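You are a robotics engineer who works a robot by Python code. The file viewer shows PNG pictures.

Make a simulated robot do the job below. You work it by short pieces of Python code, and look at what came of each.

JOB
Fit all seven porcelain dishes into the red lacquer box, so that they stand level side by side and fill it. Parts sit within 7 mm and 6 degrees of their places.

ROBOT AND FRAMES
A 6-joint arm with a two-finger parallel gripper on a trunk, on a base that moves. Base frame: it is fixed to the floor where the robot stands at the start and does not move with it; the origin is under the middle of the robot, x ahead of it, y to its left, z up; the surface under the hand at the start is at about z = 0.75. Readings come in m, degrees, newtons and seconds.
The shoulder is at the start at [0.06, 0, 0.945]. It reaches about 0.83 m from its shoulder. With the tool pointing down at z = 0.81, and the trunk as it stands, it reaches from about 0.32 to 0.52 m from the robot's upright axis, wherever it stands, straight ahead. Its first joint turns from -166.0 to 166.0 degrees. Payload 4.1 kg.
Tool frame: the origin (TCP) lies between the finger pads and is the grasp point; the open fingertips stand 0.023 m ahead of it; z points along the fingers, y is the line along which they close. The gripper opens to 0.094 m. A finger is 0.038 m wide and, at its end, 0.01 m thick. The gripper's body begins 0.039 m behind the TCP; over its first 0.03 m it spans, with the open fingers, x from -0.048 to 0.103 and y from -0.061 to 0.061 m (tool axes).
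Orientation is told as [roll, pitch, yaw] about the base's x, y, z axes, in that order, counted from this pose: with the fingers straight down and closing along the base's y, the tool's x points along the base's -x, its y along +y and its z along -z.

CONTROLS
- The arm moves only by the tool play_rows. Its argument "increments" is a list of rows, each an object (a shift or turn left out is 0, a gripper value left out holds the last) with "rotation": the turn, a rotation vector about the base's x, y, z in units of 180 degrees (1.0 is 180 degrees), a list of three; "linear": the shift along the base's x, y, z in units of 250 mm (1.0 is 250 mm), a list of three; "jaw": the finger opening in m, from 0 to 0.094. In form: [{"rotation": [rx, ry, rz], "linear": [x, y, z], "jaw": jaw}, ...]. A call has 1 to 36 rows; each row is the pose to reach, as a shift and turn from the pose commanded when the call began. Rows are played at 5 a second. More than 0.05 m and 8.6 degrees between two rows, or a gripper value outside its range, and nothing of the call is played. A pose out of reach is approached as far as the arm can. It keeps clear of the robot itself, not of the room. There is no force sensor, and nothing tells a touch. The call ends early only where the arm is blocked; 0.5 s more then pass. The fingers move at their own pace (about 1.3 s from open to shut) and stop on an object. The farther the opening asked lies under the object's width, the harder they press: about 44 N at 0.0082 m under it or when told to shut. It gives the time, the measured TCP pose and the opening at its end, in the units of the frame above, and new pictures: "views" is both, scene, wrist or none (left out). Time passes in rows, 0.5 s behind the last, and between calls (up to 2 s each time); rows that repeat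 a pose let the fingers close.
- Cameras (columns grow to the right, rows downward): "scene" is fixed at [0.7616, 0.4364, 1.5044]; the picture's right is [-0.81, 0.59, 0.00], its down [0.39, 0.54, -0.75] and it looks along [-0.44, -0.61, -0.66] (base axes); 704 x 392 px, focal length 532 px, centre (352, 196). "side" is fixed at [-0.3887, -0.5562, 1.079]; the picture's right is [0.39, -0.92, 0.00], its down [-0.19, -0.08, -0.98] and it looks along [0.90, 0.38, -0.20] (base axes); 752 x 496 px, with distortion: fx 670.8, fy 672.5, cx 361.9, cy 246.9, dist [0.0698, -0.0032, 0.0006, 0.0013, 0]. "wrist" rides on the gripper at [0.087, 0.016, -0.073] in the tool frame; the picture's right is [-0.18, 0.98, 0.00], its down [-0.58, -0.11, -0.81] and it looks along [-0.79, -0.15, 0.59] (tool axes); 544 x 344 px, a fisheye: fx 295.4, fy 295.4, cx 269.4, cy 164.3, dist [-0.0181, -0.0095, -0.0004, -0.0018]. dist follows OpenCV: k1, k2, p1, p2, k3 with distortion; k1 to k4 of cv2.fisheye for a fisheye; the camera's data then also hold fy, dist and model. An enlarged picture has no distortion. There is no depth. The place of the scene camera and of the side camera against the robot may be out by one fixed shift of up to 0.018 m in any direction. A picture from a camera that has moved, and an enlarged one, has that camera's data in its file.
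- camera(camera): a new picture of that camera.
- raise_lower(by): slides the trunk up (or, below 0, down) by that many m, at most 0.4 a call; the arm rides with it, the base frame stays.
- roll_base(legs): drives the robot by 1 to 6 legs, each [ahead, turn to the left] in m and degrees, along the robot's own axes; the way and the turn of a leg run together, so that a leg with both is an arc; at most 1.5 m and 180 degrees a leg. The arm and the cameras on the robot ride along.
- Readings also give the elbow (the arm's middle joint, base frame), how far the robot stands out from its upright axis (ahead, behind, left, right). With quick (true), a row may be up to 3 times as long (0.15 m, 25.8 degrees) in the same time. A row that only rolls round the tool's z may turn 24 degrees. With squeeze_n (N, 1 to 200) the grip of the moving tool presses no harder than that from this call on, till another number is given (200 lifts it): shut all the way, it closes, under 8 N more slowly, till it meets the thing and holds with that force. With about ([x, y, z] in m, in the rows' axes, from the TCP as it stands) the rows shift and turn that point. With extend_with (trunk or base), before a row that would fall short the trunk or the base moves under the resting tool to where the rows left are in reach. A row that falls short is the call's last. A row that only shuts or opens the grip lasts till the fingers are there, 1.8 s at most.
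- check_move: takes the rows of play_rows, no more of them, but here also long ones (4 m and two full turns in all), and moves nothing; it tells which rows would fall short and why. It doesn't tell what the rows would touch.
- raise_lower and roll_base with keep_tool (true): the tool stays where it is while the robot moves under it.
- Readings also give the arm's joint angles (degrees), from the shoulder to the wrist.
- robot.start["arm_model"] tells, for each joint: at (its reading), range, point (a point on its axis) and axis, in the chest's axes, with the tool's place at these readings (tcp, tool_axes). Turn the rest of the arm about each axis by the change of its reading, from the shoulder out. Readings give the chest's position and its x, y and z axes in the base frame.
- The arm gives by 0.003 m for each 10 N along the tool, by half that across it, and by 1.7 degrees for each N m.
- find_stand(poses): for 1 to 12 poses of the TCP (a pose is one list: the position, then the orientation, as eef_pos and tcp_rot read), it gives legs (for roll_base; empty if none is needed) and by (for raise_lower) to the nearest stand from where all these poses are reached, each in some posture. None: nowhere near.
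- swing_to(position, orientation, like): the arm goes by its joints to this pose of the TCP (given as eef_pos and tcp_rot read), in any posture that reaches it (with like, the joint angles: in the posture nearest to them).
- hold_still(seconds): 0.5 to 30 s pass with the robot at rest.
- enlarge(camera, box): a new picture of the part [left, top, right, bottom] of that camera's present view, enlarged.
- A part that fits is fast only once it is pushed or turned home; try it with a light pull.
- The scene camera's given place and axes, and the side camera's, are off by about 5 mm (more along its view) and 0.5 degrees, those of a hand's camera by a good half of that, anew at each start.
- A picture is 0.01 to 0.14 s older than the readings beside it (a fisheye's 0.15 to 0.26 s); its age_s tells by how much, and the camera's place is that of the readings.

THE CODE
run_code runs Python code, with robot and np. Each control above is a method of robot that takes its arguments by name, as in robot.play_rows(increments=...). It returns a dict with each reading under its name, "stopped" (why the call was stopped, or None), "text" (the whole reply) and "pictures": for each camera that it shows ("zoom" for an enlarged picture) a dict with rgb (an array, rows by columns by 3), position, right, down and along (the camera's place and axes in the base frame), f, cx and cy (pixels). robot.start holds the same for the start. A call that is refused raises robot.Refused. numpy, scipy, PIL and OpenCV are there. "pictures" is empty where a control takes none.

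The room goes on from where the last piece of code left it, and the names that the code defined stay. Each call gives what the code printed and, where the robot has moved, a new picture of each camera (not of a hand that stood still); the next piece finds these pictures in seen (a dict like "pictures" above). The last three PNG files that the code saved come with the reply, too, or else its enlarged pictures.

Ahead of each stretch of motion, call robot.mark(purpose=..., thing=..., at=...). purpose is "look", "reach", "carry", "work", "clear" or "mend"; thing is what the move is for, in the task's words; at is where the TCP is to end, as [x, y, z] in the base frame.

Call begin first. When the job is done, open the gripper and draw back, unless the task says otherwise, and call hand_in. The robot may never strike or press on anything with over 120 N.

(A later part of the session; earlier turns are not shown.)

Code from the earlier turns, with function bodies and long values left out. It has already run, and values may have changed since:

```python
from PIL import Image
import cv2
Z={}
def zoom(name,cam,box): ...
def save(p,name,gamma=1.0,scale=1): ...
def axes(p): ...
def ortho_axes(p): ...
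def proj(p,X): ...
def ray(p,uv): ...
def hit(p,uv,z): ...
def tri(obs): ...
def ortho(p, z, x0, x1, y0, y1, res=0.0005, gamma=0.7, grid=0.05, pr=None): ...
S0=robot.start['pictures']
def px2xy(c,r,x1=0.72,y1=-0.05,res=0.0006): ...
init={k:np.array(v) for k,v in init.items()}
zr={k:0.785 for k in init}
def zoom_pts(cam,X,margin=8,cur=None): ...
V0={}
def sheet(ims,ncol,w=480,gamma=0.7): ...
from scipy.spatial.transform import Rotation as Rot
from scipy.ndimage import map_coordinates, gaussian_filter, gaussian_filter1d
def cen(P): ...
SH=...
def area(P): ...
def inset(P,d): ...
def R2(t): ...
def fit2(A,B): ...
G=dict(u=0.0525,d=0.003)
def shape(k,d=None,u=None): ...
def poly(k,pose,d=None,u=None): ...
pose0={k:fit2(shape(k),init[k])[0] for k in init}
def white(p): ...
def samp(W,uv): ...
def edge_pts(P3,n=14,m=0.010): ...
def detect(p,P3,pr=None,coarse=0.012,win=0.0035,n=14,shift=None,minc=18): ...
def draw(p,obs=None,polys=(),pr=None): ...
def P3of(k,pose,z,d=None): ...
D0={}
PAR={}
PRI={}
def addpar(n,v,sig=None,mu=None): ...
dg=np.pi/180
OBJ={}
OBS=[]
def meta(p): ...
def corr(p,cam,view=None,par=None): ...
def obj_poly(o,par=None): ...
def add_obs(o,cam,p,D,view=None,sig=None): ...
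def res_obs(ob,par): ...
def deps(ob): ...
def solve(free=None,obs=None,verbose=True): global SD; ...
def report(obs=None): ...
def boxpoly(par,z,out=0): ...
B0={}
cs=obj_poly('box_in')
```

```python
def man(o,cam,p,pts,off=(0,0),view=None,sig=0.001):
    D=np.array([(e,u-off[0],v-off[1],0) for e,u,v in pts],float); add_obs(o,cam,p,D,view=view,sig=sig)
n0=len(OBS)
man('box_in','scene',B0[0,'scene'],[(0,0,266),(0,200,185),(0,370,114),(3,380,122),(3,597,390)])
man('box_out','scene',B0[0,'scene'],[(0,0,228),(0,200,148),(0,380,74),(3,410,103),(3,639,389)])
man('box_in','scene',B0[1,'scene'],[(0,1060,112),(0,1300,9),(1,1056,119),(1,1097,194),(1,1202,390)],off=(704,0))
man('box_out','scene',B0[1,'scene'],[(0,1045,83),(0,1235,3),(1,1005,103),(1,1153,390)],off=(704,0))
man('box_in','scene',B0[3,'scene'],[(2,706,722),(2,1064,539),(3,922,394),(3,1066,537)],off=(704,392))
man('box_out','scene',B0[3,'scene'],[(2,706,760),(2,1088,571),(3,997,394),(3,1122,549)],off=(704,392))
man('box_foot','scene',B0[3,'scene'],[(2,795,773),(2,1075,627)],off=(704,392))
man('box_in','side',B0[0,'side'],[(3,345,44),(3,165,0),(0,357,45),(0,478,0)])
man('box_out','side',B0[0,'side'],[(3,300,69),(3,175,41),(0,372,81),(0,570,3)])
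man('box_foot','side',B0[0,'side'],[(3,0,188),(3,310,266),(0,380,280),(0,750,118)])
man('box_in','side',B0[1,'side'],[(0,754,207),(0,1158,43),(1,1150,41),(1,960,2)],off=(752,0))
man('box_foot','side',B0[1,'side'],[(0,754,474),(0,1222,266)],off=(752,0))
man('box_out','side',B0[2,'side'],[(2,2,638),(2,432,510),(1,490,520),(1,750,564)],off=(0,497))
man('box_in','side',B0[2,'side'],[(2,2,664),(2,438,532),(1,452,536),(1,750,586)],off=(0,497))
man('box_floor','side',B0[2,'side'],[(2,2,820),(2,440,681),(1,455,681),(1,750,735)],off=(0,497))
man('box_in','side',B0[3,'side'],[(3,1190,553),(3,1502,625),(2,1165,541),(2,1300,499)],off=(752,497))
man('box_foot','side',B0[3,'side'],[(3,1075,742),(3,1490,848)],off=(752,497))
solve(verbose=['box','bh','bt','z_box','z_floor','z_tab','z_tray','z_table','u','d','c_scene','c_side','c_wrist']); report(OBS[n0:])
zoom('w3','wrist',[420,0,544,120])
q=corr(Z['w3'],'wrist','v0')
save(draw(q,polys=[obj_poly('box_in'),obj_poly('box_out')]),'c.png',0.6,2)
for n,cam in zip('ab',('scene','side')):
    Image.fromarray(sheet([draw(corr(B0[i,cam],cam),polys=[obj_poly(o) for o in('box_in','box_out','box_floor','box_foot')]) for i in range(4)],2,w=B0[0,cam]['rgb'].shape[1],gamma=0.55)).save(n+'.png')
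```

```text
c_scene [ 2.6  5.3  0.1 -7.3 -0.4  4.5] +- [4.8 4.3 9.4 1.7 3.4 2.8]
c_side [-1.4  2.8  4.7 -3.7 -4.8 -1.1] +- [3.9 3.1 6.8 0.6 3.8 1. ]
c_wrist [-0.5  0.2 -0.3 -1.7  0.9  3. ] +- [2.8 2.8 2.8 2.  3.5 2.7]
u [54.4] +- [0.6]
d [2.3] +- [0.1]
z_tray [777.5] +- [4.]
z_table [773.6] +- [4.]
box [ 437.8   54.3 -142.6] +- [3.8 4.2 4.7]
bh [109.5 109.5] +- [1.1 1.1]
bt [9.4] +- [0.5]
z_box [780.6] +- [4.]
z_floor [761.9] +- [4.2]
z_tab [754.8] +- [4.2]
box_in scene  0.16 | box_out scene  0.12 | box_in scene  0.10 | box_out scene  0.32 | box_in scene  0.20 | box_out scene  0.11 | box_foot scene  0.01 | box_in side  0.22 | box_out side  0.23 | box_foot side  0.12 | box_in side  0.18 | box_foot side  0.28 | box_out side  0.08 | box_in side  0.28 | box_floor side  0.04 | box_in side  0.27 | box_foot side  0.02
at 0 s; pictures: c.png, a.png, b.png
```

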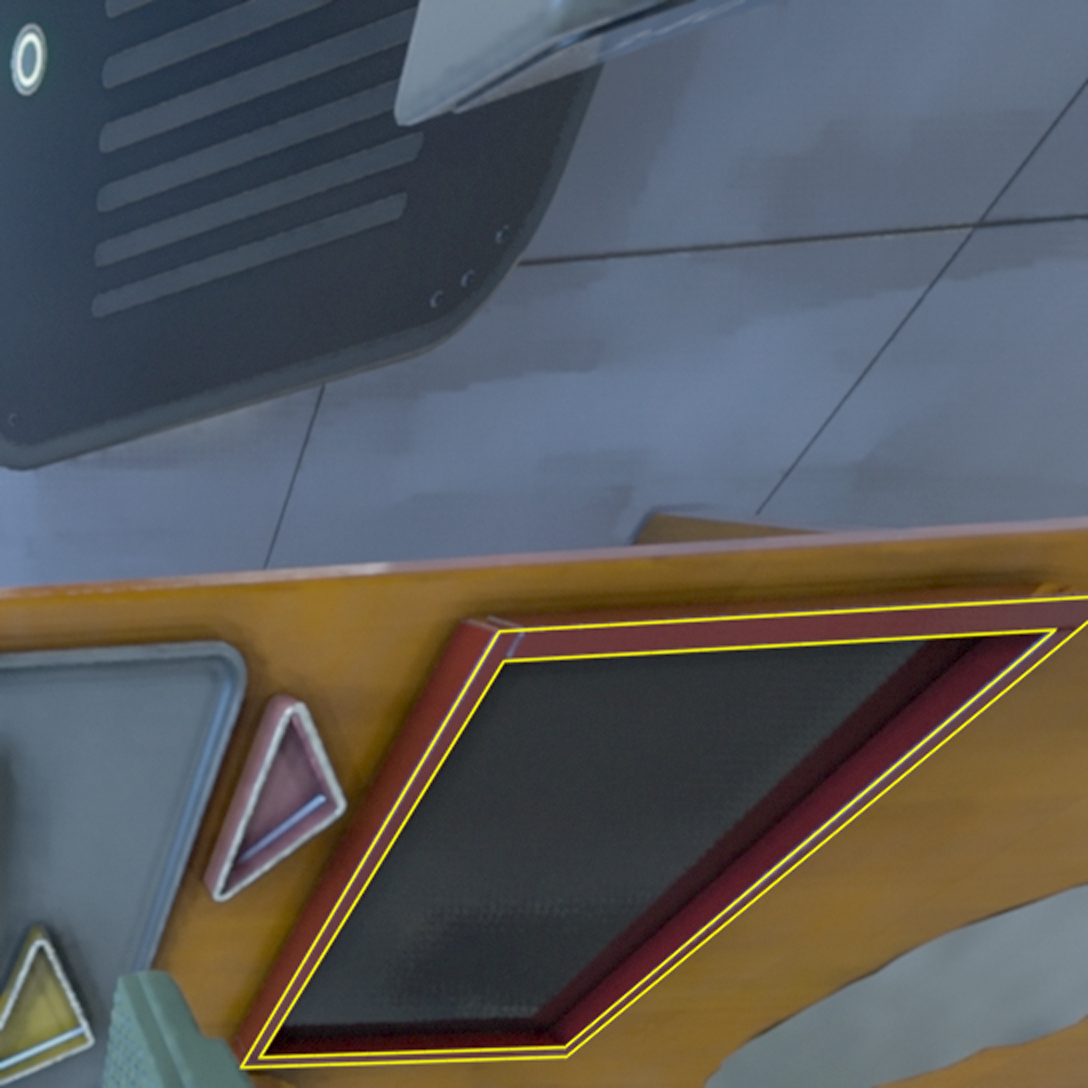

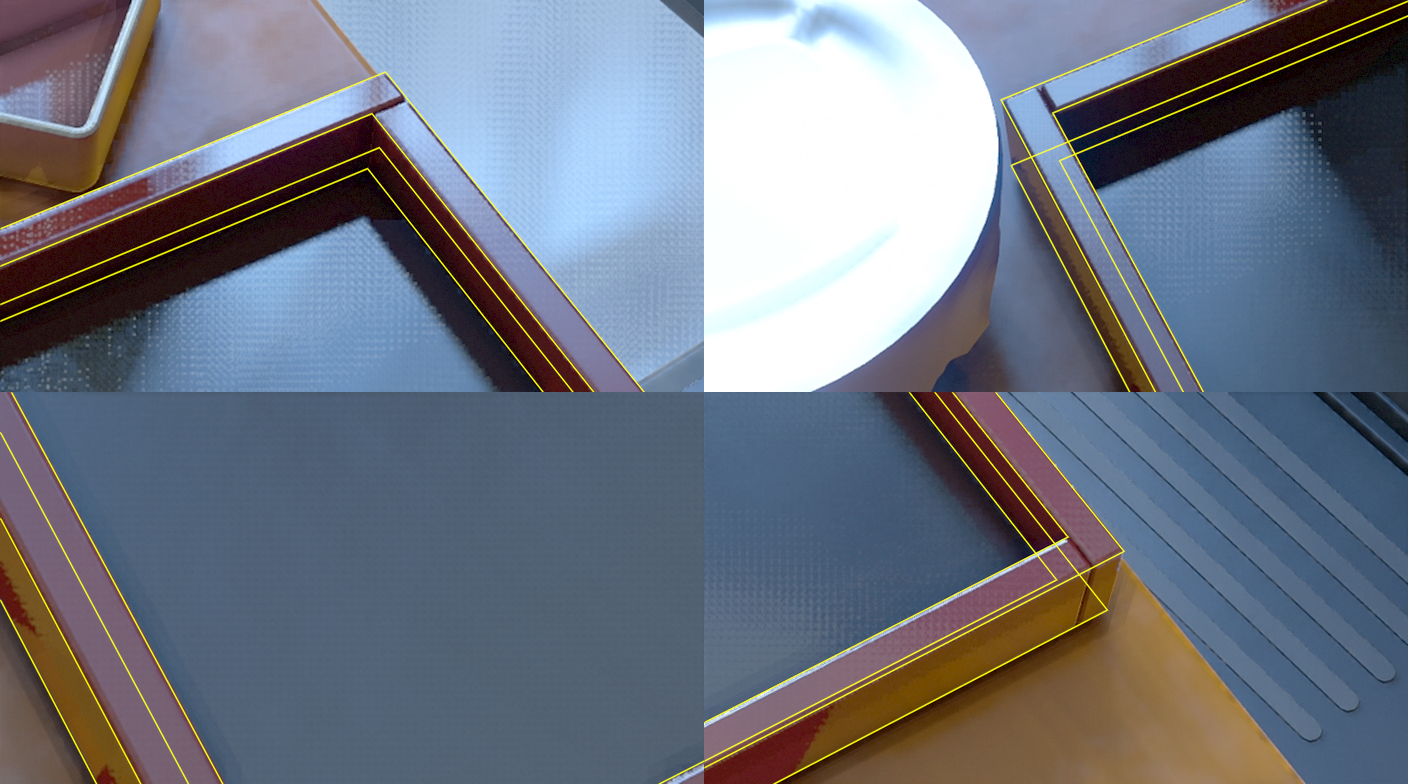

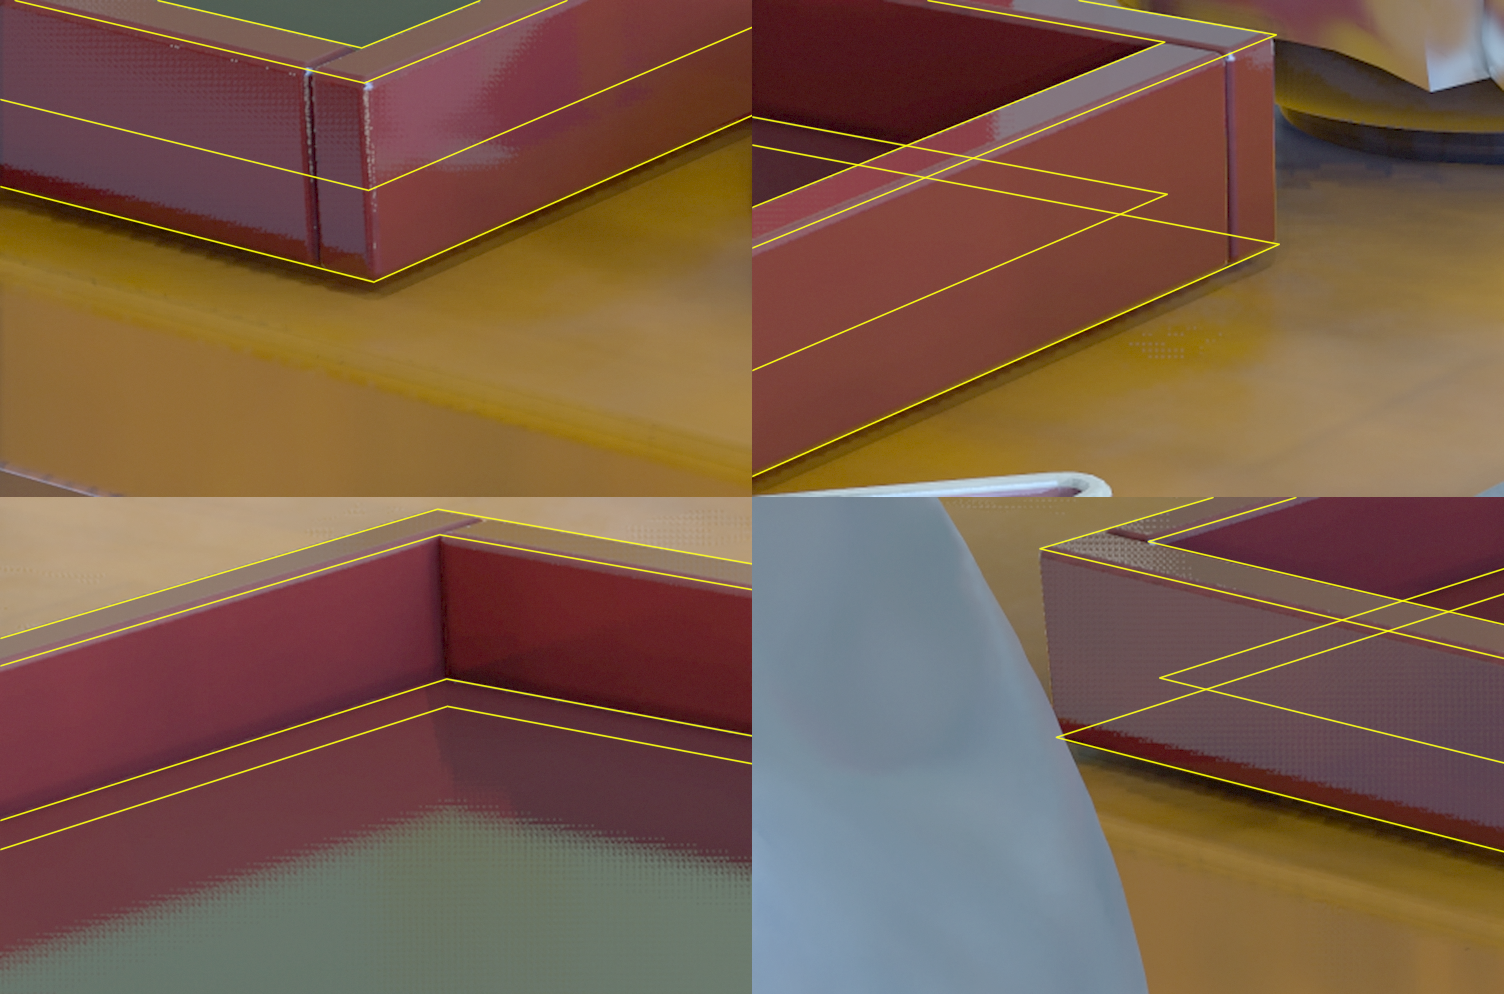

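```python
Rt0=np.diag([-1.,1,-1])
def toolR(rot): return Rot.from_euler('xyz',rot,degrees=True).as_matrix()@Rt0
def tool2base(r,X): return np.array(r['eef_pos'])+np.asarray(X)@toolR(r['tcp_rot']).T
def finger_polys(r,gap=None):
    g=(gap if gap is not None else r['finger_gap'])/2; out=[]
    for s in (1,-1):
        out.append(tool2base(r,[(.019,s*g,.023),(-.019,s*g,.023),(-.019,s*(g+.01),.023),(.019,s*(g+.01),.023)]))
        out.append(tool2base(r,[(.019,s*g,.023),(-.019,s*g,.023),(-.019,s*g,-.029),(.019,s*g,-.029)]))
    return out
r0=robot.start
fp=finger_polys(r0)
F0={}
for cam in ('wrist','side','scene'):
    for i in (0,1): F0[cam,i]=zoom_pts(cam,np.vstack(fp[2*i:2*i+2]),margin=8)
Image.fromarray(sheet([draw(corr(F0['wrist',i],'wrist'),polys=fp) for i in (0,1)],2,w=800,gamma=0.6)).save('a.png')
Image.fromarray(sheet([draw(corr(F0[c,i],c),polys=fp) for c in ('side','scene') for i in (0,1)],2,w=752,gamma=0.6)).save('b.png')
ims=[]
for k in ('S1','S2','L1','M'):
    z=PAR[OBJ[k+'@0'][2]][0]
    ims.append(draw(corr(V0[k,'side'],'side'),polys=[P3of(k,PAR[k+'@0'],z-h,0.001) for h in (0,0.022)]))
Image.fromarray(sheet(ims,2,w=752)).save('c.png')
p=S0['wrist']; Rw=toolR(r0['tcp_rot']); print((p['position']-r0['eef_pos'])@Rw, axes(p)@Rw)
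```

```text
[ 0.08772832  0.01682816 -0.07341774] [[-0.18330199  0.98299679  0.00269574]
 [-0.58069255 -0.1061915  -0.8071013 ]
 [-0.79313203 -0.14953059  0.59035654]]
at 0 s; pictures: a.png, b.png, c.png
```

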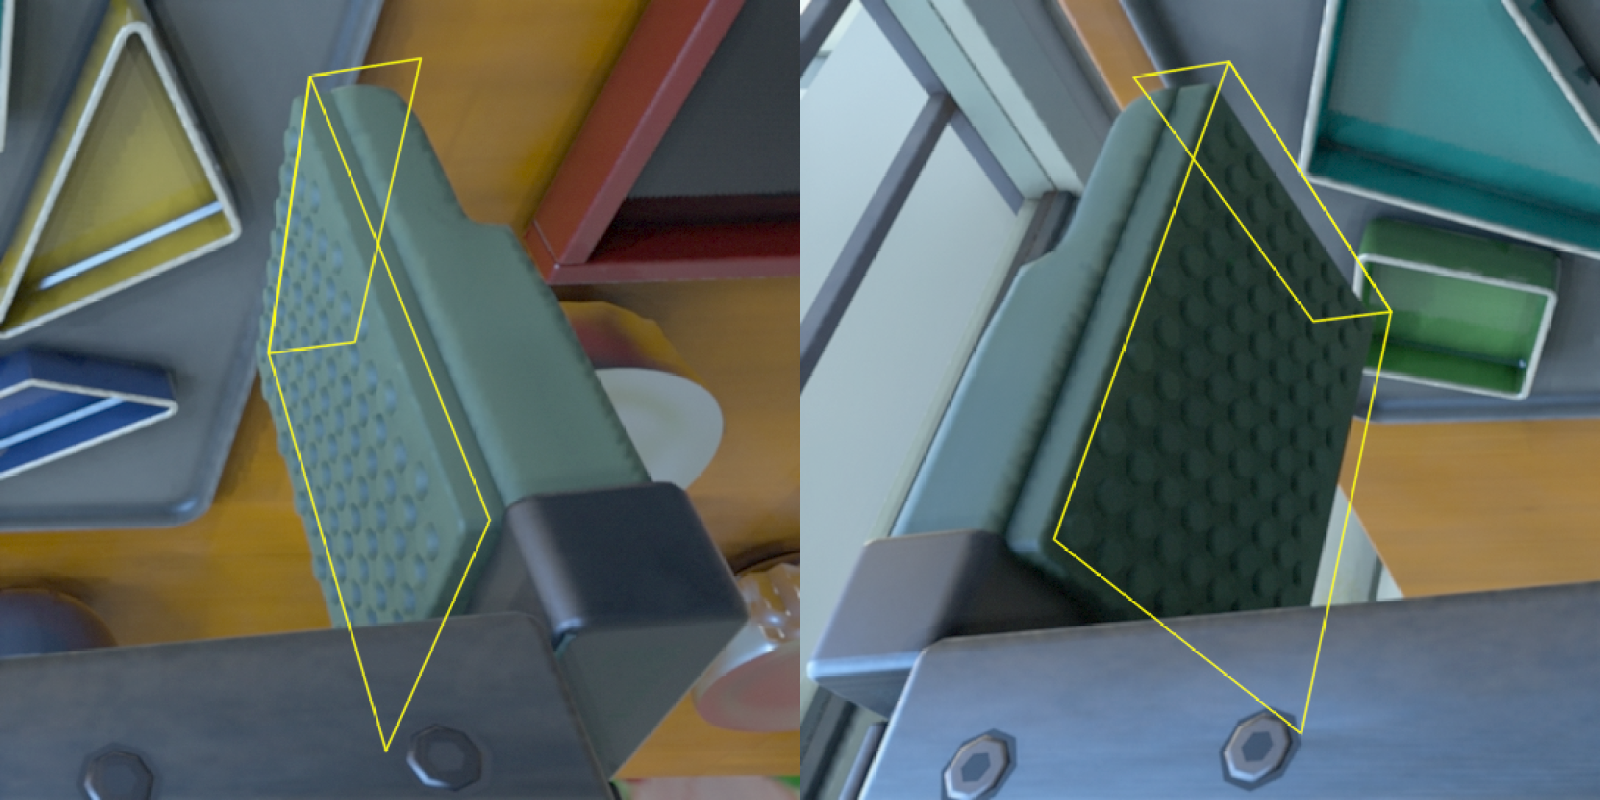

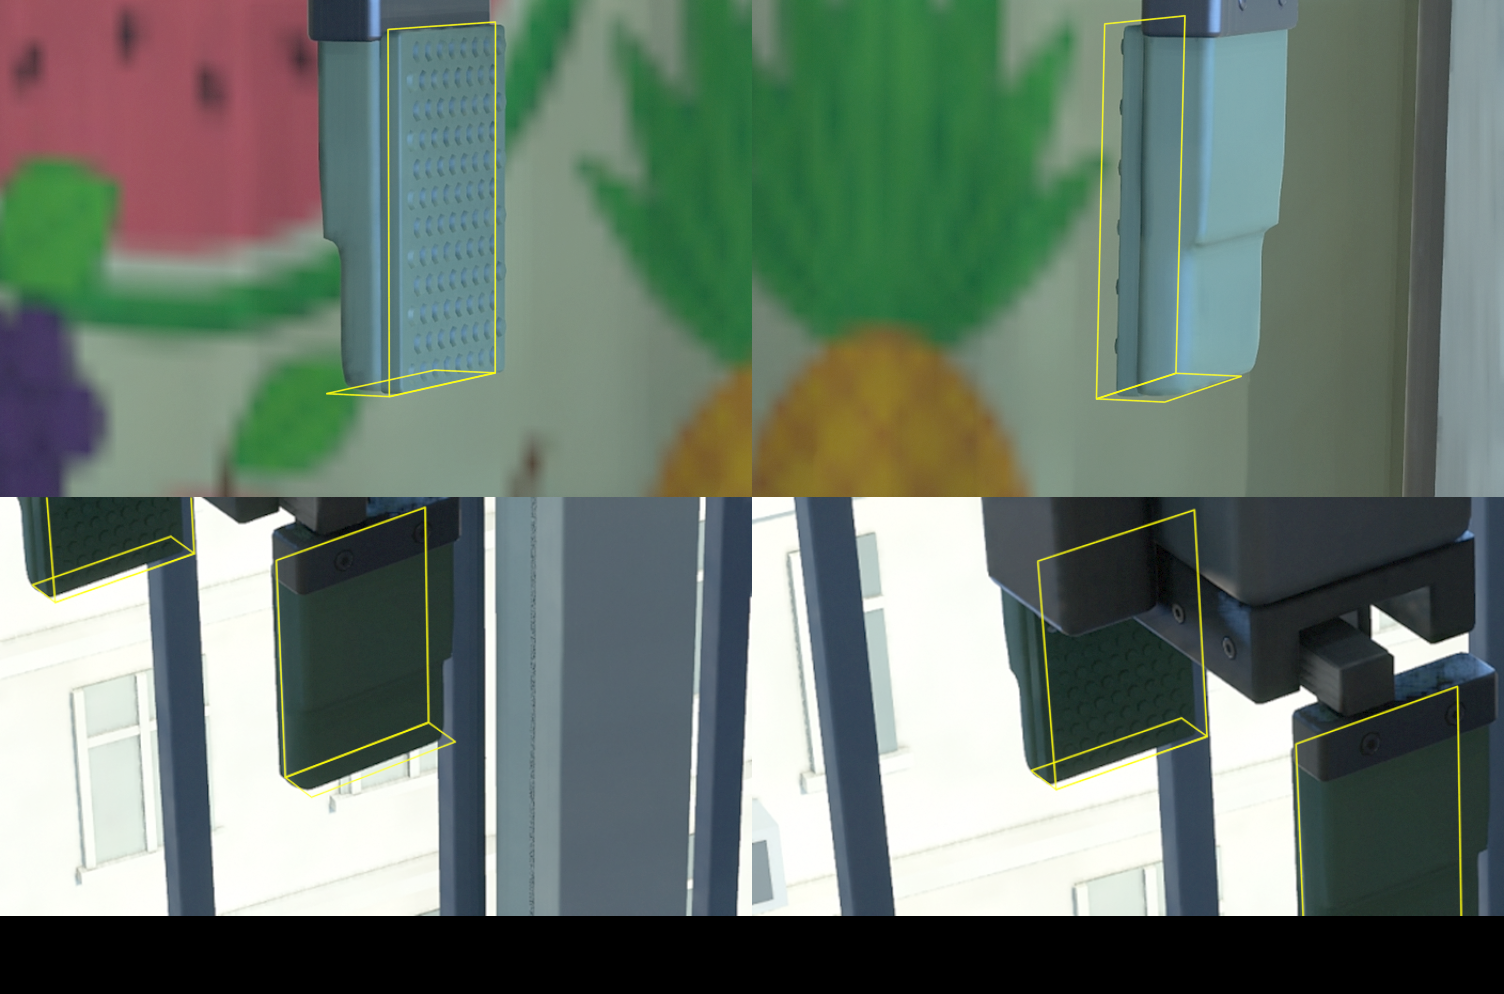

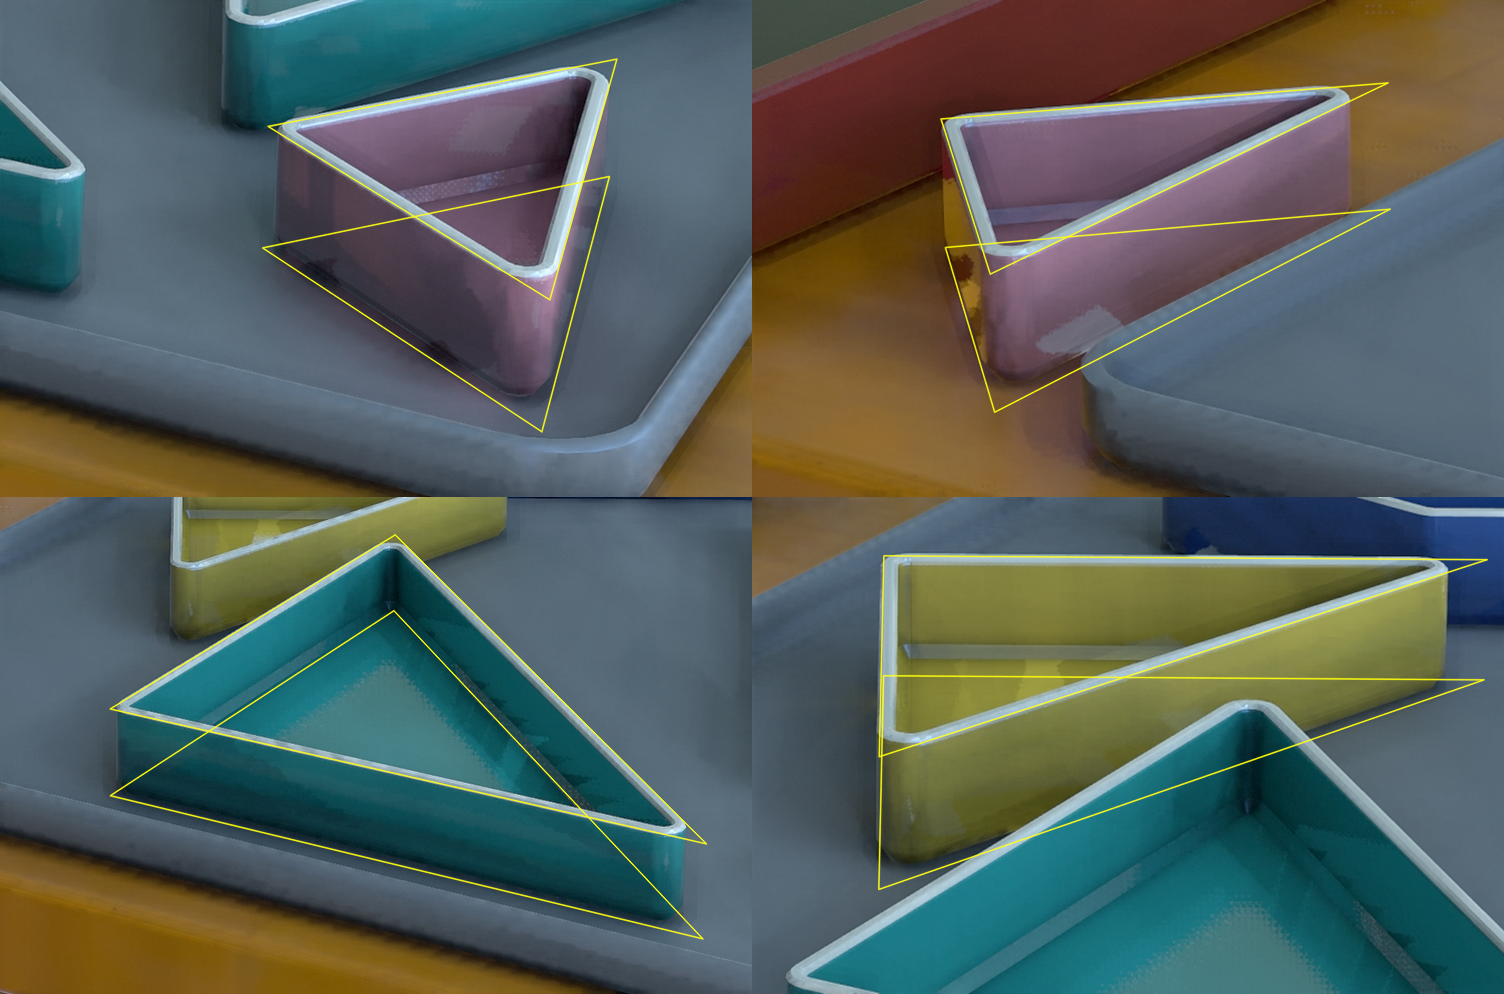

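```python
zoom('sd_tr1','side',[490,380,600,455]); zoom('sd_tr2','side',[245,315,330,385]); zoom('sd_bowl','side',[280,235,390,315]); zoom('sd_ch','side',[130,345,240,460])
zoom('sc_tr1','scene',[250,115,330,165]); zoom('sc_tr2','scene',[325,205,405,265]); zoom('sc_bowl','scene',[185,262,295,362]); zoom('sc_ch','scene',[410,180,560,330])
Image.fromarray(sheet([Z[k] for k in ('sd_tr1','sd_tr2','sd_bowl','sd_ch')],2,w=752,gamma=0.6)).save('a.png')
Image.fromarray(sheet([Z[k] for k in ('sc_tr1','sc_tr2','sc_bowl','sc_ch')],2,w=704,gamma=0.6)).save('b.png')
print([Z[k]['rgb'].shape for k in Z])
```

```text
[(497, 752, 3), (544, 544, 3), (544, 544, 3), (392, 704, 3), (392, 704, 3), (497, 752, 3), (497, 752, 3), (392, 704, 3), (497, 752, 3), (544, 544, 3), (497, 752, 3), (497, 752, 3), (497, 752, 3), (497, 752, 3), (392, 704, 3), (392, 704, 3), (392, 704, 3), (392, 704, 3)]
at 0 s; pictures: a.png, b.png
```

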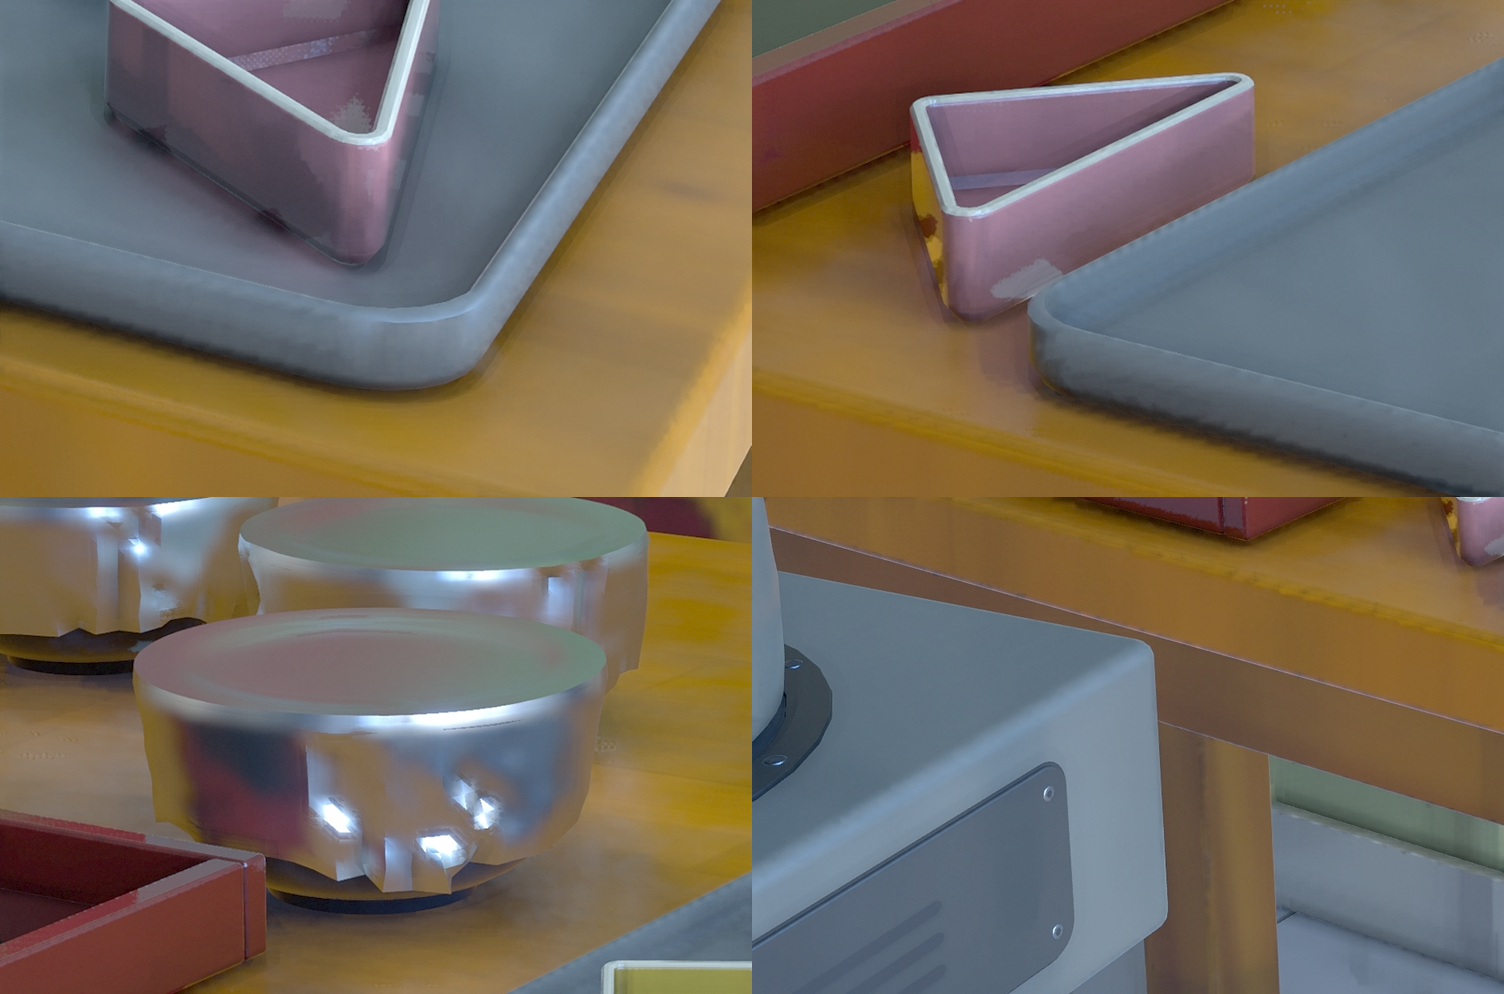

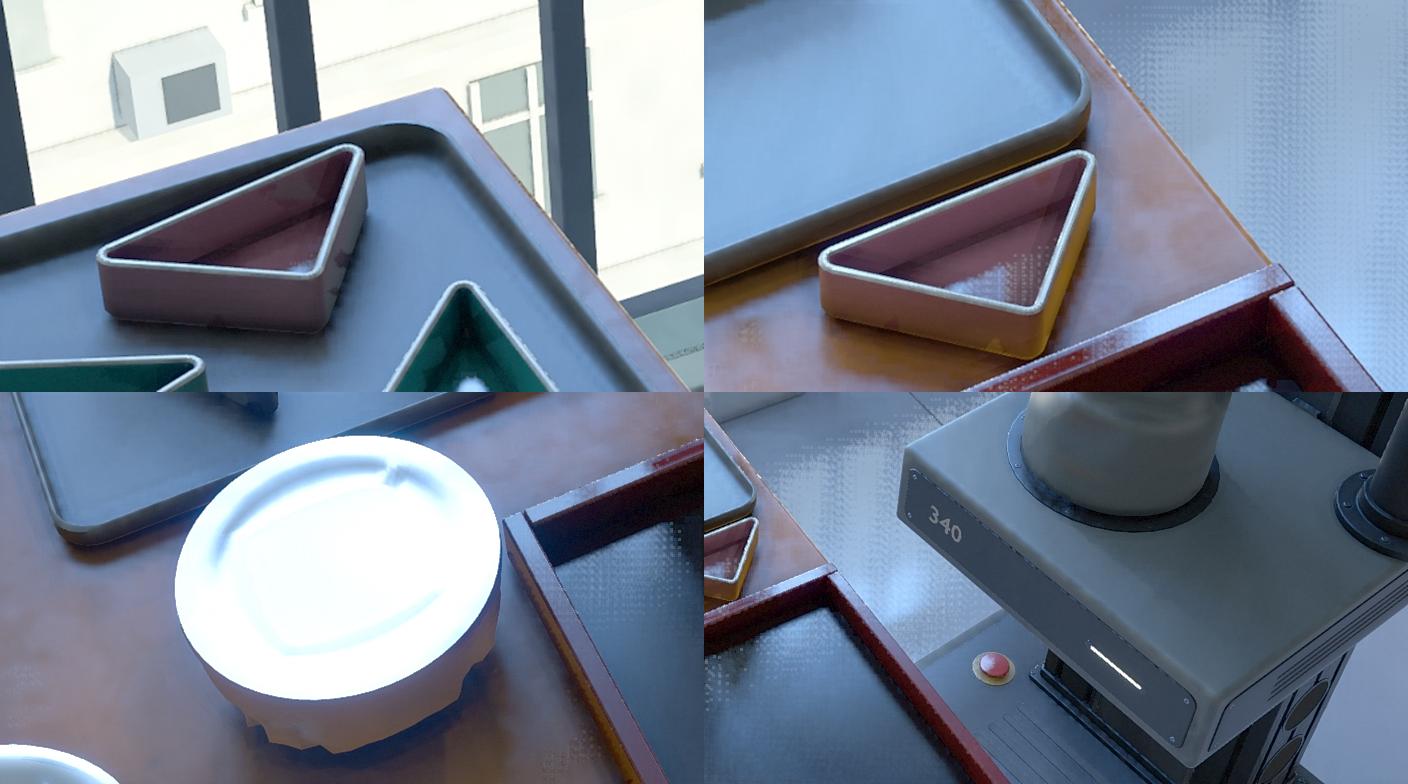

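```python
def C(n): return corr(Z[n],{'sd':'side','sc':'scene','w1':'wrist','w2':'wrist','w3':'wrist','si':'side'}[n[:2]])
print('bowl top',tri([(C('sd_bowl'),(370,660-497)),(C('sc_bowl'),(338,566-392))]))
print('chest top corner',tri([(C('sd_ch'),(1150-752,644-497)),(C('sc_ch'),(905-704,447-392))]))
print('chest low corner',tri([(C('sd_ch'),(1167-752,920-497)),(C('sc_ch'),(898-704,515-392))]))
print('table corner',tri([(C('sd1'),(617,437)),(C('sc_tr1'),(443,88))]))
for z in (0.760,0.764,0.768):
    print(z,'tray right rim: side',hit(C('sd_tr1'),[(490,270),(672,5)],z).round(4).tolist(),'scene',hit(C('sc_tr1'),[(5,240),(370,124)],z).round(4).tolist())
    print(z,'tray left rim: side',hit(C('sd_tr2'),[(1070-752,272),(1500-752,58)],z).round(4).tolist(),'scene',hit(C('sc_tr2'),[(2,255),(1060-704,118)],z).round(4).tolist())
print('table edge',hit(C('sc_tr2'),[(1062-704,2),(1268-704,260)],0.751).round(3), hit(corr(B0[3,'scene'],'scene'),[(1290-704,390)],0.751))
print('chest left',hit(C('sc_ch'),[(1212-704,703-392)],0.784))
for k in init: print(k,poly(k,PAR[k+'@0'],0.001).round(3).tolist())
zoom('w_bolts','wrist',[90,190,440,290]); save(Z['w_bolts'],'a.png',0.7,2)
zoom('w_boltsL','wrist',[95,215,185,265]); zoom('w_boltsR','wrist',[320,200,420,250])
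Image.fromarray(sheet([Z['w_boltsL'],Z['w_boltsR']],2,w=544)).save('b.png')
```

```text
bowl top (array([ 0.61399742, -0.07386914,  0.81510137]), [np.float64(0.3), np.float64(0.3)])
chest top corner (array([ 0.18073802, -0.10582291,  0.77943051]), [np.float64(0.1), np.float64(0.1)])
chest low corner (array([ 0.1792112 , -0.10665072,  0.70406638]), [np.float64(0.5), np.float64(0.5)])
table corner (array([ 0.22328949, -0.51570245,  0.7502604 ]), [np.float64(0.9), np.float64(0.9)])
0.76 tray right rim: side [[0.28, -0.4895, 0.76], [0.3977, -0.5059, 0.76]] scene [[0.3768, -0.512, 0.76], [0.2587, -0.4988, 0.76]]
0.76 tray left rim: side [[0.3292, -0.1312, 0.76], [0.4707, -0.1513, 0.76]] scene [[0.4221, -0.1604, 0.76], [0.3058, -0.1445, 0.76]]
0.764 tray right rim: side [[0.2715, -0.4903, 0.764], [0.3877, -0.5065, 0.764]] scene [[0.3789, -0.5068, 0.764], [0.2614, -0.4937, 0.764]]
0.764 tray left rim: side [[0.3201, -0.1365, 0.764], [0.4598, -0.1564, 0.764]] scene [[0.4239, -0.1572, 0.764], [0.3083, -0.1414, 0.764]]
0.768 tray right rim: side [[0.2631, -0.4911, 0.768], [0.3778, -0.5071, 0.768]] scene [[0.381, -0.5017, 0.768], [0.2641, -0.4887, 0.768]]
0.768 tray left rim: side [[0.311, -0.1419, 0.768], [0.449, -0.1615, 0.768]] scene [[0.4258, -0.1539, 0.768], [0.3107, -0.1382, 0.768]]
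table edge [[ 0.268 -0.193  0.751]
 [ 0.287 -0.069  0.751]] [[0.33331045 0.24509183 0.751     ]]
chest left [[0.1890671  0.19076382 0.784     ]]
L1 [[0.306, -0.253], [0.285, -0.402], [0.455, -0.274]]
L2 [[0.486, -0.487], [0.567, -0.361], [0.359, -0.405]]
M [[0.497, -0.191], [0.399, -0.231], [0.536, -0.289]]
S1 [[0.322, -0.42], [0.272, -0.474], [0.376, -0.47]]
S2 [[0.366, -0.075], [0.308, -0.12], [0.411, -0.133]]
Q [[0.56, -0.417], [0.525, -0.483], [0.591, -0.518], [0.627, -0.452]]
P [[0.627, -0.301], [0.587, -0.203], [0.558, -0.271], [0.598, -0.37]]
at 0 s; pictures: a.png, b.png
```

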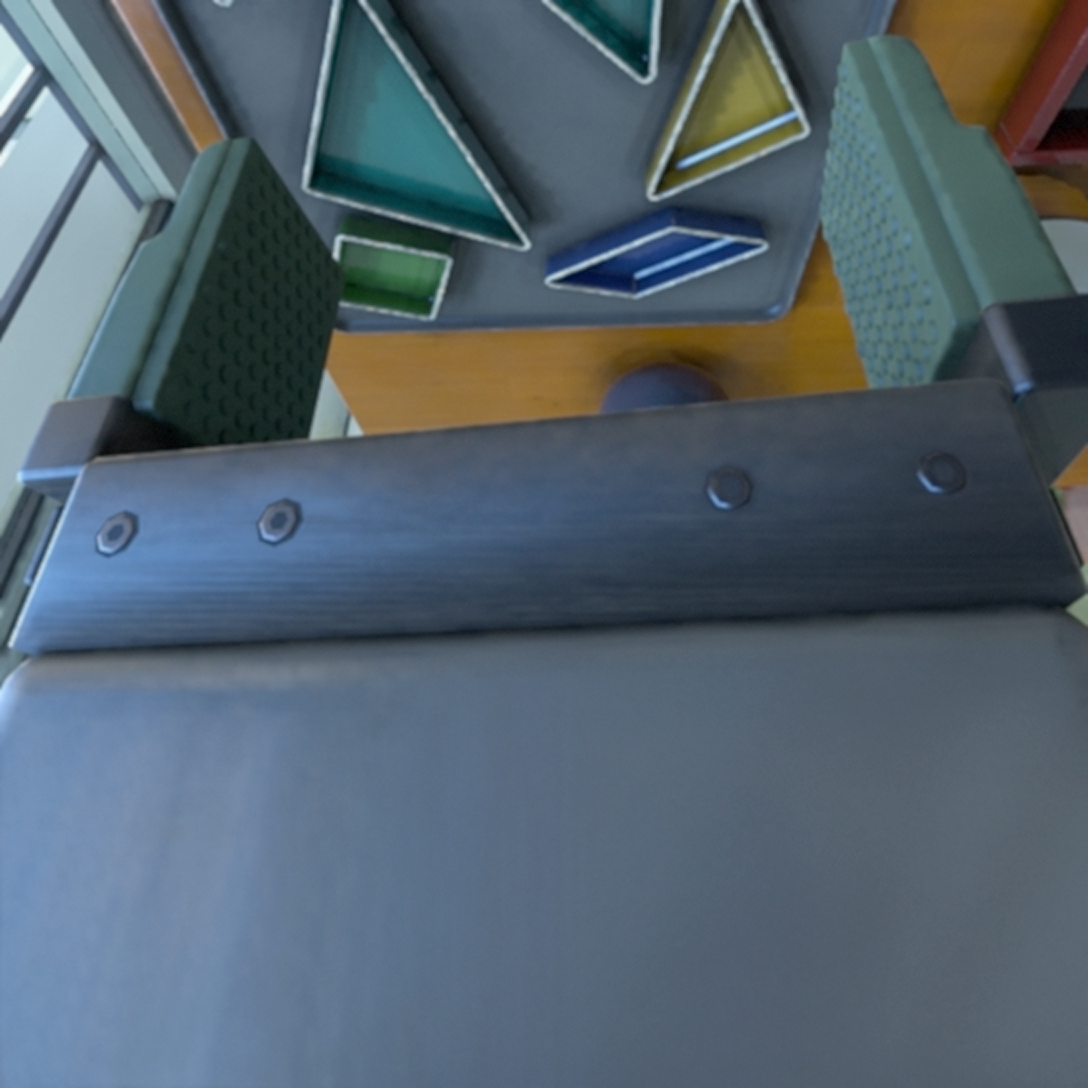

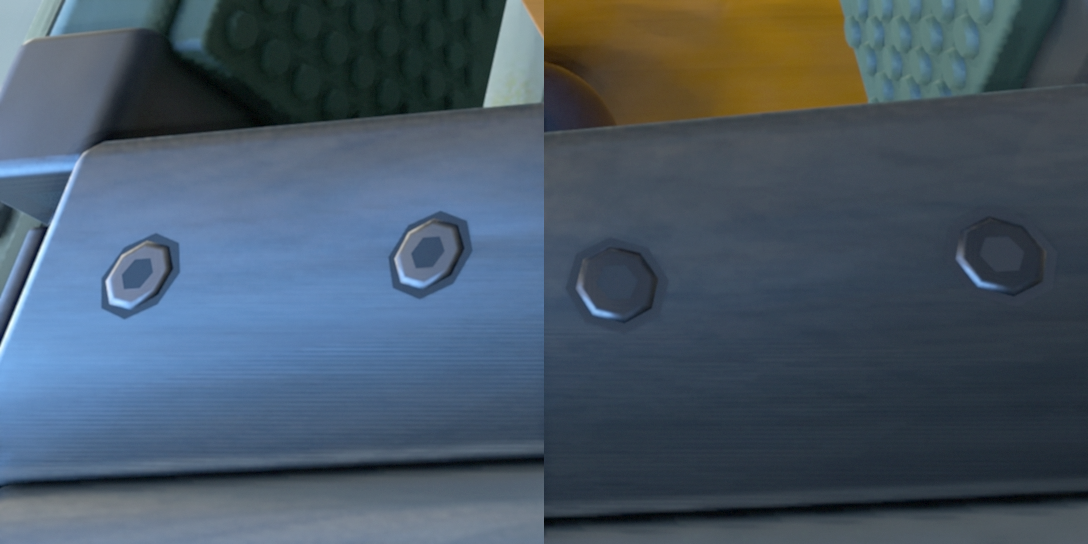

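```python
import itertools
STD={'A':[(2,2),(0,4),(0,0)],'B':[(2,2),(4,4),(0,4)],'M':[(4,0),(4,2),(2,0)],'Sa':[(3,3),(4,2),(4,4)],'Q':[(2,2),(3,1),(4,2),(3,3)],'Sb':[(2,2),(1,1),(3,1)],'P':[(0,0),(2,0),(3,1),(1,1)]}
def lay(rot):
    out={}
    for k,v in STD.items():
        P=np.array(v,float)-2; P[:,0]*=-1; P=P@R2(rot*np.pi/2).T
        if area(P)<0: P=np.vstack([P[:1],P[:0:-1]])
        out[k]=P.round(6)
    return out
def slot_poses(k,P):
    res=[]
    for r in range(len(P)):
        ps,e=fit2(SH[k[0]],np.roll(P,r,0))
        if e<1e-4: res.append(ps)
    return res
def inside(P,q):
    E=np.roll(P,-1,0)-P; return np.all(E[:,0]*(q[1]-P[:,1])-E[:,1]*(q[0]-P[:,0])>=0)
def wrap(a): return (a+180)%360-180
def to_base(ps):
    b=PAR['box']; return np.r_[R2(b[2])@ps[:2]*G['u']+b[:2],ps[2]+b[2]]
shd=np.array([0.11,0])
def az(p): return np.degrees(np.arctan2(p[1]-shd[1],p[0]-shd[0]))
allowed={'L1':[0,2],'L2':[0,2],'M':[1],'S1':[0,1,2],'S2':[0,2],'Q':[0]}
best=[]
for rot in range(4):
    LY=lay(rot)
    for order in (['A','B','M','Sa','Q','Sb','P'],['B','A','M','Sa','Q','Sb','P'],['A','B','Sa','M','Q','Sb','P'],['B','A','Sa','M','Q','Sb','P'],['B','Sa','A','M','Q','Sb','P']):
      for Ls in (('L1','L2'),('L2','L1')):
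        asg={'A':Ls[0],'B':Ls[1],'M':'M','Sa':'S2','Sb':'S1','Q':'Q','P':'P'}
        states={0.0:(0,[])}
        for i,sl in enumerate(order):
            k=asg[sl]; opts=[]
            for ps in slot_poses(k,LY[sl]):
                tp=to_base(ps); Pn=SH[k[0]]@R2(ps[2]).T+ps[:2]
                for e in (allowed[k] if k!='P' else [0]):
                    a,b=Pn[e],Pn[(e+1)%len(Pn)]; t=(b-a)/np.linalg.norm(b-a); n=np.array([t[1],-t[0]])
                    if k!='P' and not all(any(inside(LY[s],(a+b)/2+n*0.2+t*w) for s in order[i+1:]) for w in(-.36,.36)): continue
                    P0=poly(k,PAR[k+'@0']); P1=poly(k,tp); g0=(P0[e]+P0[(e+1)%len(P0)])/2; g1=(P1[e]+P1[(e+1)%len(P0)])/2
                    d0=P0[(e+1)%len(P0)]-P0[e]; ph=np.degrees(np.arctan2(d0[1],d0[0]))
                    for f in (0,180):
                        y0=az(g0)+wrap(ph+f-az(g0)); y1=az(g1)+wrap(ph+f+np.degrees(tp[2]-PAR[k+'@0'][2])-az(g1))
                        if abs(y0-az(g0))<135 and abs(y1-az(g1))<135: opts.append((y0,y1,e,f,ps))
            ns={}
            for y0,y1,e,f,ps in opts:
                c,pl=min(((c+abs(y0-y)+abs(y1-y0),pl) for y,(c,pl) in states.items()),key=lambda t:t[0])
                if y1 not in ns or ns[y1][0]>c: ns[y1]=(c,pl+[(sl,k,e,f,round(y0),round(y1),ps)])
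            states=ns
            if not ns: break
        if states: c,pl=min(states.values(),key=lambda t:t[0]); best.append((c,rot,pl))
best.sort(key=lambda t:t[0])
for c,rot,pl in best[:8]+[min([b for b in best if b[1]==r],key=lambda t:t[0]) for r in range(4) if any(b[1]==r for b in best)]: print(round(c),rot,[p[:6] for p in pl])
for r in range(4): print(r,{k:v.mean(0).round(1).tolist() for k,v in lay(r).items()})
```

```text
898 2 [('A', 'L2', 2, 0, -33, 37), ('B', 'L1', 2, 180, -8, -53), ('M', 'M', 1, 0, -23, -53), ('Sa', 'S2', 2, 180, -52, 37), ('Q', 'Q', 0, 180, 62, 37), ('Sb', 'S1', 1, 180, -178, -8), ('P', 'P', 0, 180, -68, -8)]
898 2 [('B', 'L1', 2, 180, -8, -53), ('A', 'L2', 0, 180, -123, -53), ('M', 'M', 1, 0, -23, -53), ('Sa', 'S2', 2, 180, -52, 37), ('Q', 'Q', 0, 180, 62, 37), ('Sb', 'S1', 1, 180, -178, -8), ('P', 'P', 0, 180, -68, -8)]
1017 2 [('A', 'L2', 2, 0, -33, 37), ('B', 'L1', 2, 180, -8, -53), ('Sa', 'S2', 2, 180, -52, 37), ('M', 'M', 1, 0, -23, -53), ('Q', 'Q', 0, 180, 62, 37), ('Sb', 'S1', 1, 180, -178, -8), ('P', 'P', 0, 180, -68, -8)]
1017 2 [('B', 'L1', 2, 180, -8, -53), ('A', 'L2', 0, 180, -123, -53), ('Sa', 'S2', 2, 180, -52, 37), ('M', 'M', 1, 0, -23, -53), ('Q', 'Q', 0, 180, 62, 37), ('Sb', 'S1', 1, 180, -178, -8), ('P', 'P', 0, 180, -68, -8)]
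1058 2 [('B', 'L1', 2, 180, -8, -53), ('Sa', 'S2', 2, 180, -52, 37), ('A', 'L2', 0, 0, 57, 127), ('M', 'M', 1, 0, -23, -53), ('Q', 'Q', 0, 180, 62, 37), ('Sb', 'S1', 1, 180, -178, -8), ('P', 'P', 0, 180, -68, -8)]
1176 3 [('A', 'L2', 0, 180, -123, 37), ('B', 'L1', 2, 180, -8, 37), ('M', 'M', 1, 0, -23, 37), ('Sa', 'S2', 2, 180, -52, 127), ('Q', 'Q', 0, 180, 62, 127), ('Sb', 'S1', 1, 0, 2, -98), ('P', 'P', 0, 180, -68, -98)]
1176 3 [('B', 'L1', 0, 0, -98, -53), ('A', 'L2', 0, 180, -123, 37), ('M', 'M', 1, 0, -23, 37), ('Sa', 'S2', 2, 180, -52, 127), ('Q', 'Q', 0, 180, 62, 127), ('Sb', 'S1', 1, 0, 2, -98), ('P', 'P', 0, 180, -68, -98)]
1226 3 [('A', 'L2', 0, 180, -123, 37), ('B', 'L1', 2, 180, -8, 37), ('Sa', 'S2', 2, 180, -52, 127), ('M', 'M', 1, 0, -23, 37), ('Q', 'Q', 0, 180, 62, 127), ('Sb', 'S1', 1, 0, 2, -98), ('P', 'P', 0, 180, -68, -98)]
898 2 [('A', 'L2', 2, 0, -33, 37), ('B', 'L1', 2, 180, -8, -53), ('M', 'M', 1, 0, -23, -53), ('Sa', 'S2', 2, 180, -52, 37), ('Q', 'Q', 0, 180, 62, 37), ('Sb', 'S1', 1, 180, -178, -8), ('P', 'P', 0, 180, -68, -8)]
1176 3 [('A', 'L2', 0, 180, -123, 37), ('B', 'L1', 2, 180, -8, 37), ('M', 'M', 1, 0, -23, 37), ('Sa', 'S2', 2, 180, -52, 127), ('Q', 'Q', 0, 180, 62, 127), ('Sb', 'S1', 1, 0, 2, -98), ('P', 'P', 0, 180, -68, -98)]
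0 {'A': [1.3, 0.0], 'B': [0.0, 1.3], 'M': [-1.3, -1.3], 'Sa': [-1.7, 1.0], 'Q': [-1.0, 0.0], 'Sb': [0.0, -0.7], 'P': [0.5, -1.5]}
1 {'A': [0.0, 1.3], 'B': [-1.3, 0.0], 'M': [1.3, -1.3], 'Sa': [-1.0, -1.7], 'Q': [0.0, -1.0], 'Sb': [0.7, 0.0], 'P': [1.5, 0.5]}
2 {'A': [-1.3, 0.0], 'B': [0.0, -1.3], 'M': [1.3, 1.3], 'Sa': [1.7, -1.0], 'Q': [1.0, 0.0], 'Sb': [0.0, 0.7], 'P': [-0.5, 1.5]}
3 {'A': [0.0, -1.3], 'B': [1.3, 0.0], 'M': [-1.3, 1.3], 'Sa': [1.0, 1.7], 'Q': [0.0, 1.0], 'Sb': [-0.7, 0.0], 'P': [-1.5, -0.5]}
at 0 s; pictures: none, as the robot has not moved
```

```python
CMD=dict(p=np.array([0.2971,-0.2934,1.0216]),yaw=0.0,jaw=0.094)
LOG=[]
def make_path(wps,v=0.2,w=38.,rad=0.03,nmin=3,start=None):
    # wps: (x,y,z,yaw); corners rounded, eased at both ends
    s=start if start is not None else np.r_[CMD['p'],CMD['yaw']]
    W=np.vstack([s,np.array(wps,float)]); pts=[W[0]]
    for i in range(1,len(W)-1):
        a,b,c=W[i-1],W[i],W[i+1]; la=np.linalg.norm((b-a)[:3]); lc=np.linalg.norm((c-b)[:3])
        r=rad[i-1] if np.ndim(rad) else rad
        p0=b+(a-b)*min(r/la,0.5); p2=b+(c-b)*min(r/lc,0.5)
        pts+=[(1-t)**2*p0+2*t*(1-t)*b+t*t*p2 for t in np.linspace(0,1,15)]
    pts=np.array(pts+[W[-1]]); d=np.diff(pts,axis=0)
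    c=np.r_[0,np.cumsum(np.maximum(np.linalg.norm(d[:,:3],axis=1)/v,np.abs(d[:,3])/w)+1e-9)]; T=c[-1]
    ta=min(0.6,T); n=max(nmin,int(np.ceil((T+ta)*5))); tt=np.arange(1,n+1)/n*(T+ta)
    u=np.where(tt<ta,tt**2/(2*ta),np.where(tt>T,T-(T+ta-tt)**2/(2*ta),tt-ta/2))
    return np.stack([np.interp(u,c,pts[:,j]) for j in range(4)],1)
def rows_of(P,jaws=None):
    rows=[]
    for i,q in enumerate(P):
        r={'linear':((q[:3]-CMD['p'])/0.25).tolist(),'rotation':[0,0,float((q[3]-CMD['yaw'])/180)]}
        if jaws is not None and jaws[i] is not None: r['jaw']=float(jaws[i])
        rows.append(r)
    return rows
def play(P,jaws=None,check=True,**kw):
    rows=rows_of(P,jaws)
    if check:
        t=robot.check_move(increments=rows)['text']
        if 'every row is in reach' not in t: raise RuntimeError(t)
    r=robot.play_rows(increments=rows,**kw)
    CMD['p']=np.array(P[-1][:3]); CMD['yaw']=P[-1][3]
    LOG.append((np.array(P[-1]),r))
    print(len(rows),'rows; stopped:',r['stopped'],'t',r['time'],'pos',r['eef_pos'],'rot',r['tcp_rot'],'gap',r['finger_gap'],'err mm',((np.array(r['eef_pos'])-CMD['p'])*1000).round(1),'yaw err',round(wrap(r['tcp_rot'][2]-CMD['yaw']),2),'chest',r['chest position'],'q',r['joint angles'])
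    global LAST; LAST=r
    return r
def grasp_of(k,pose,e,f,shift=0):
    P=poly(k,pose); a,b=P[e],P[(e+1)%len(P)]; t=(b-a)/np.linalg.norm(b-a)
    return (a+b)/2+shift*t, wrap(np.degrees(np.arctan2(t[1],t[0]))+f)
g,y=grasp_of('L2',PAR['L2@0'],2,0); print(g,y)
robot.mark(purpose='reach',thing='large teal triangle dish',at=[g[0],g[1],0.79])
P=make_path([(g[0],g[1],0.88,y),(g[0],g[1],0.835,y)])
r=play(P,np.linspace(0.094,0.024,len(P)),views='both')
p=r['pictures']['wrist']; Rw=toolR(r['tcp_rot']); print((p['position']-r['eef_pos'])@Rw, axes(p)@Rw)
```

```text
[ 0.42393051 -0.4454771 ] -33.02310917600869
11 rows; stopped: None t 2.6 pos [0.4234, -0.4465, 0.8356] rot [0.1, -0.1, -33.1] gap 0.0237 err mm [-0.5 -1.   0.6] yaw err -0.08 chest [0.0001, 0.0005, 0.9445] q [50.8, 48.0, 0.0, 68.0, 0.1, 63.9, -17.7]
[ 0.08779437  0.01670268 -0.0722243 ] [[-0.18630001  0.98247432  0.0022399 ]
 [-0.58138439 -0.10838341 -0.80647691]
 [-0.79206875 -0.15154402  0.59131973]]
at 3 s; pictures: scene, wrist, side
```

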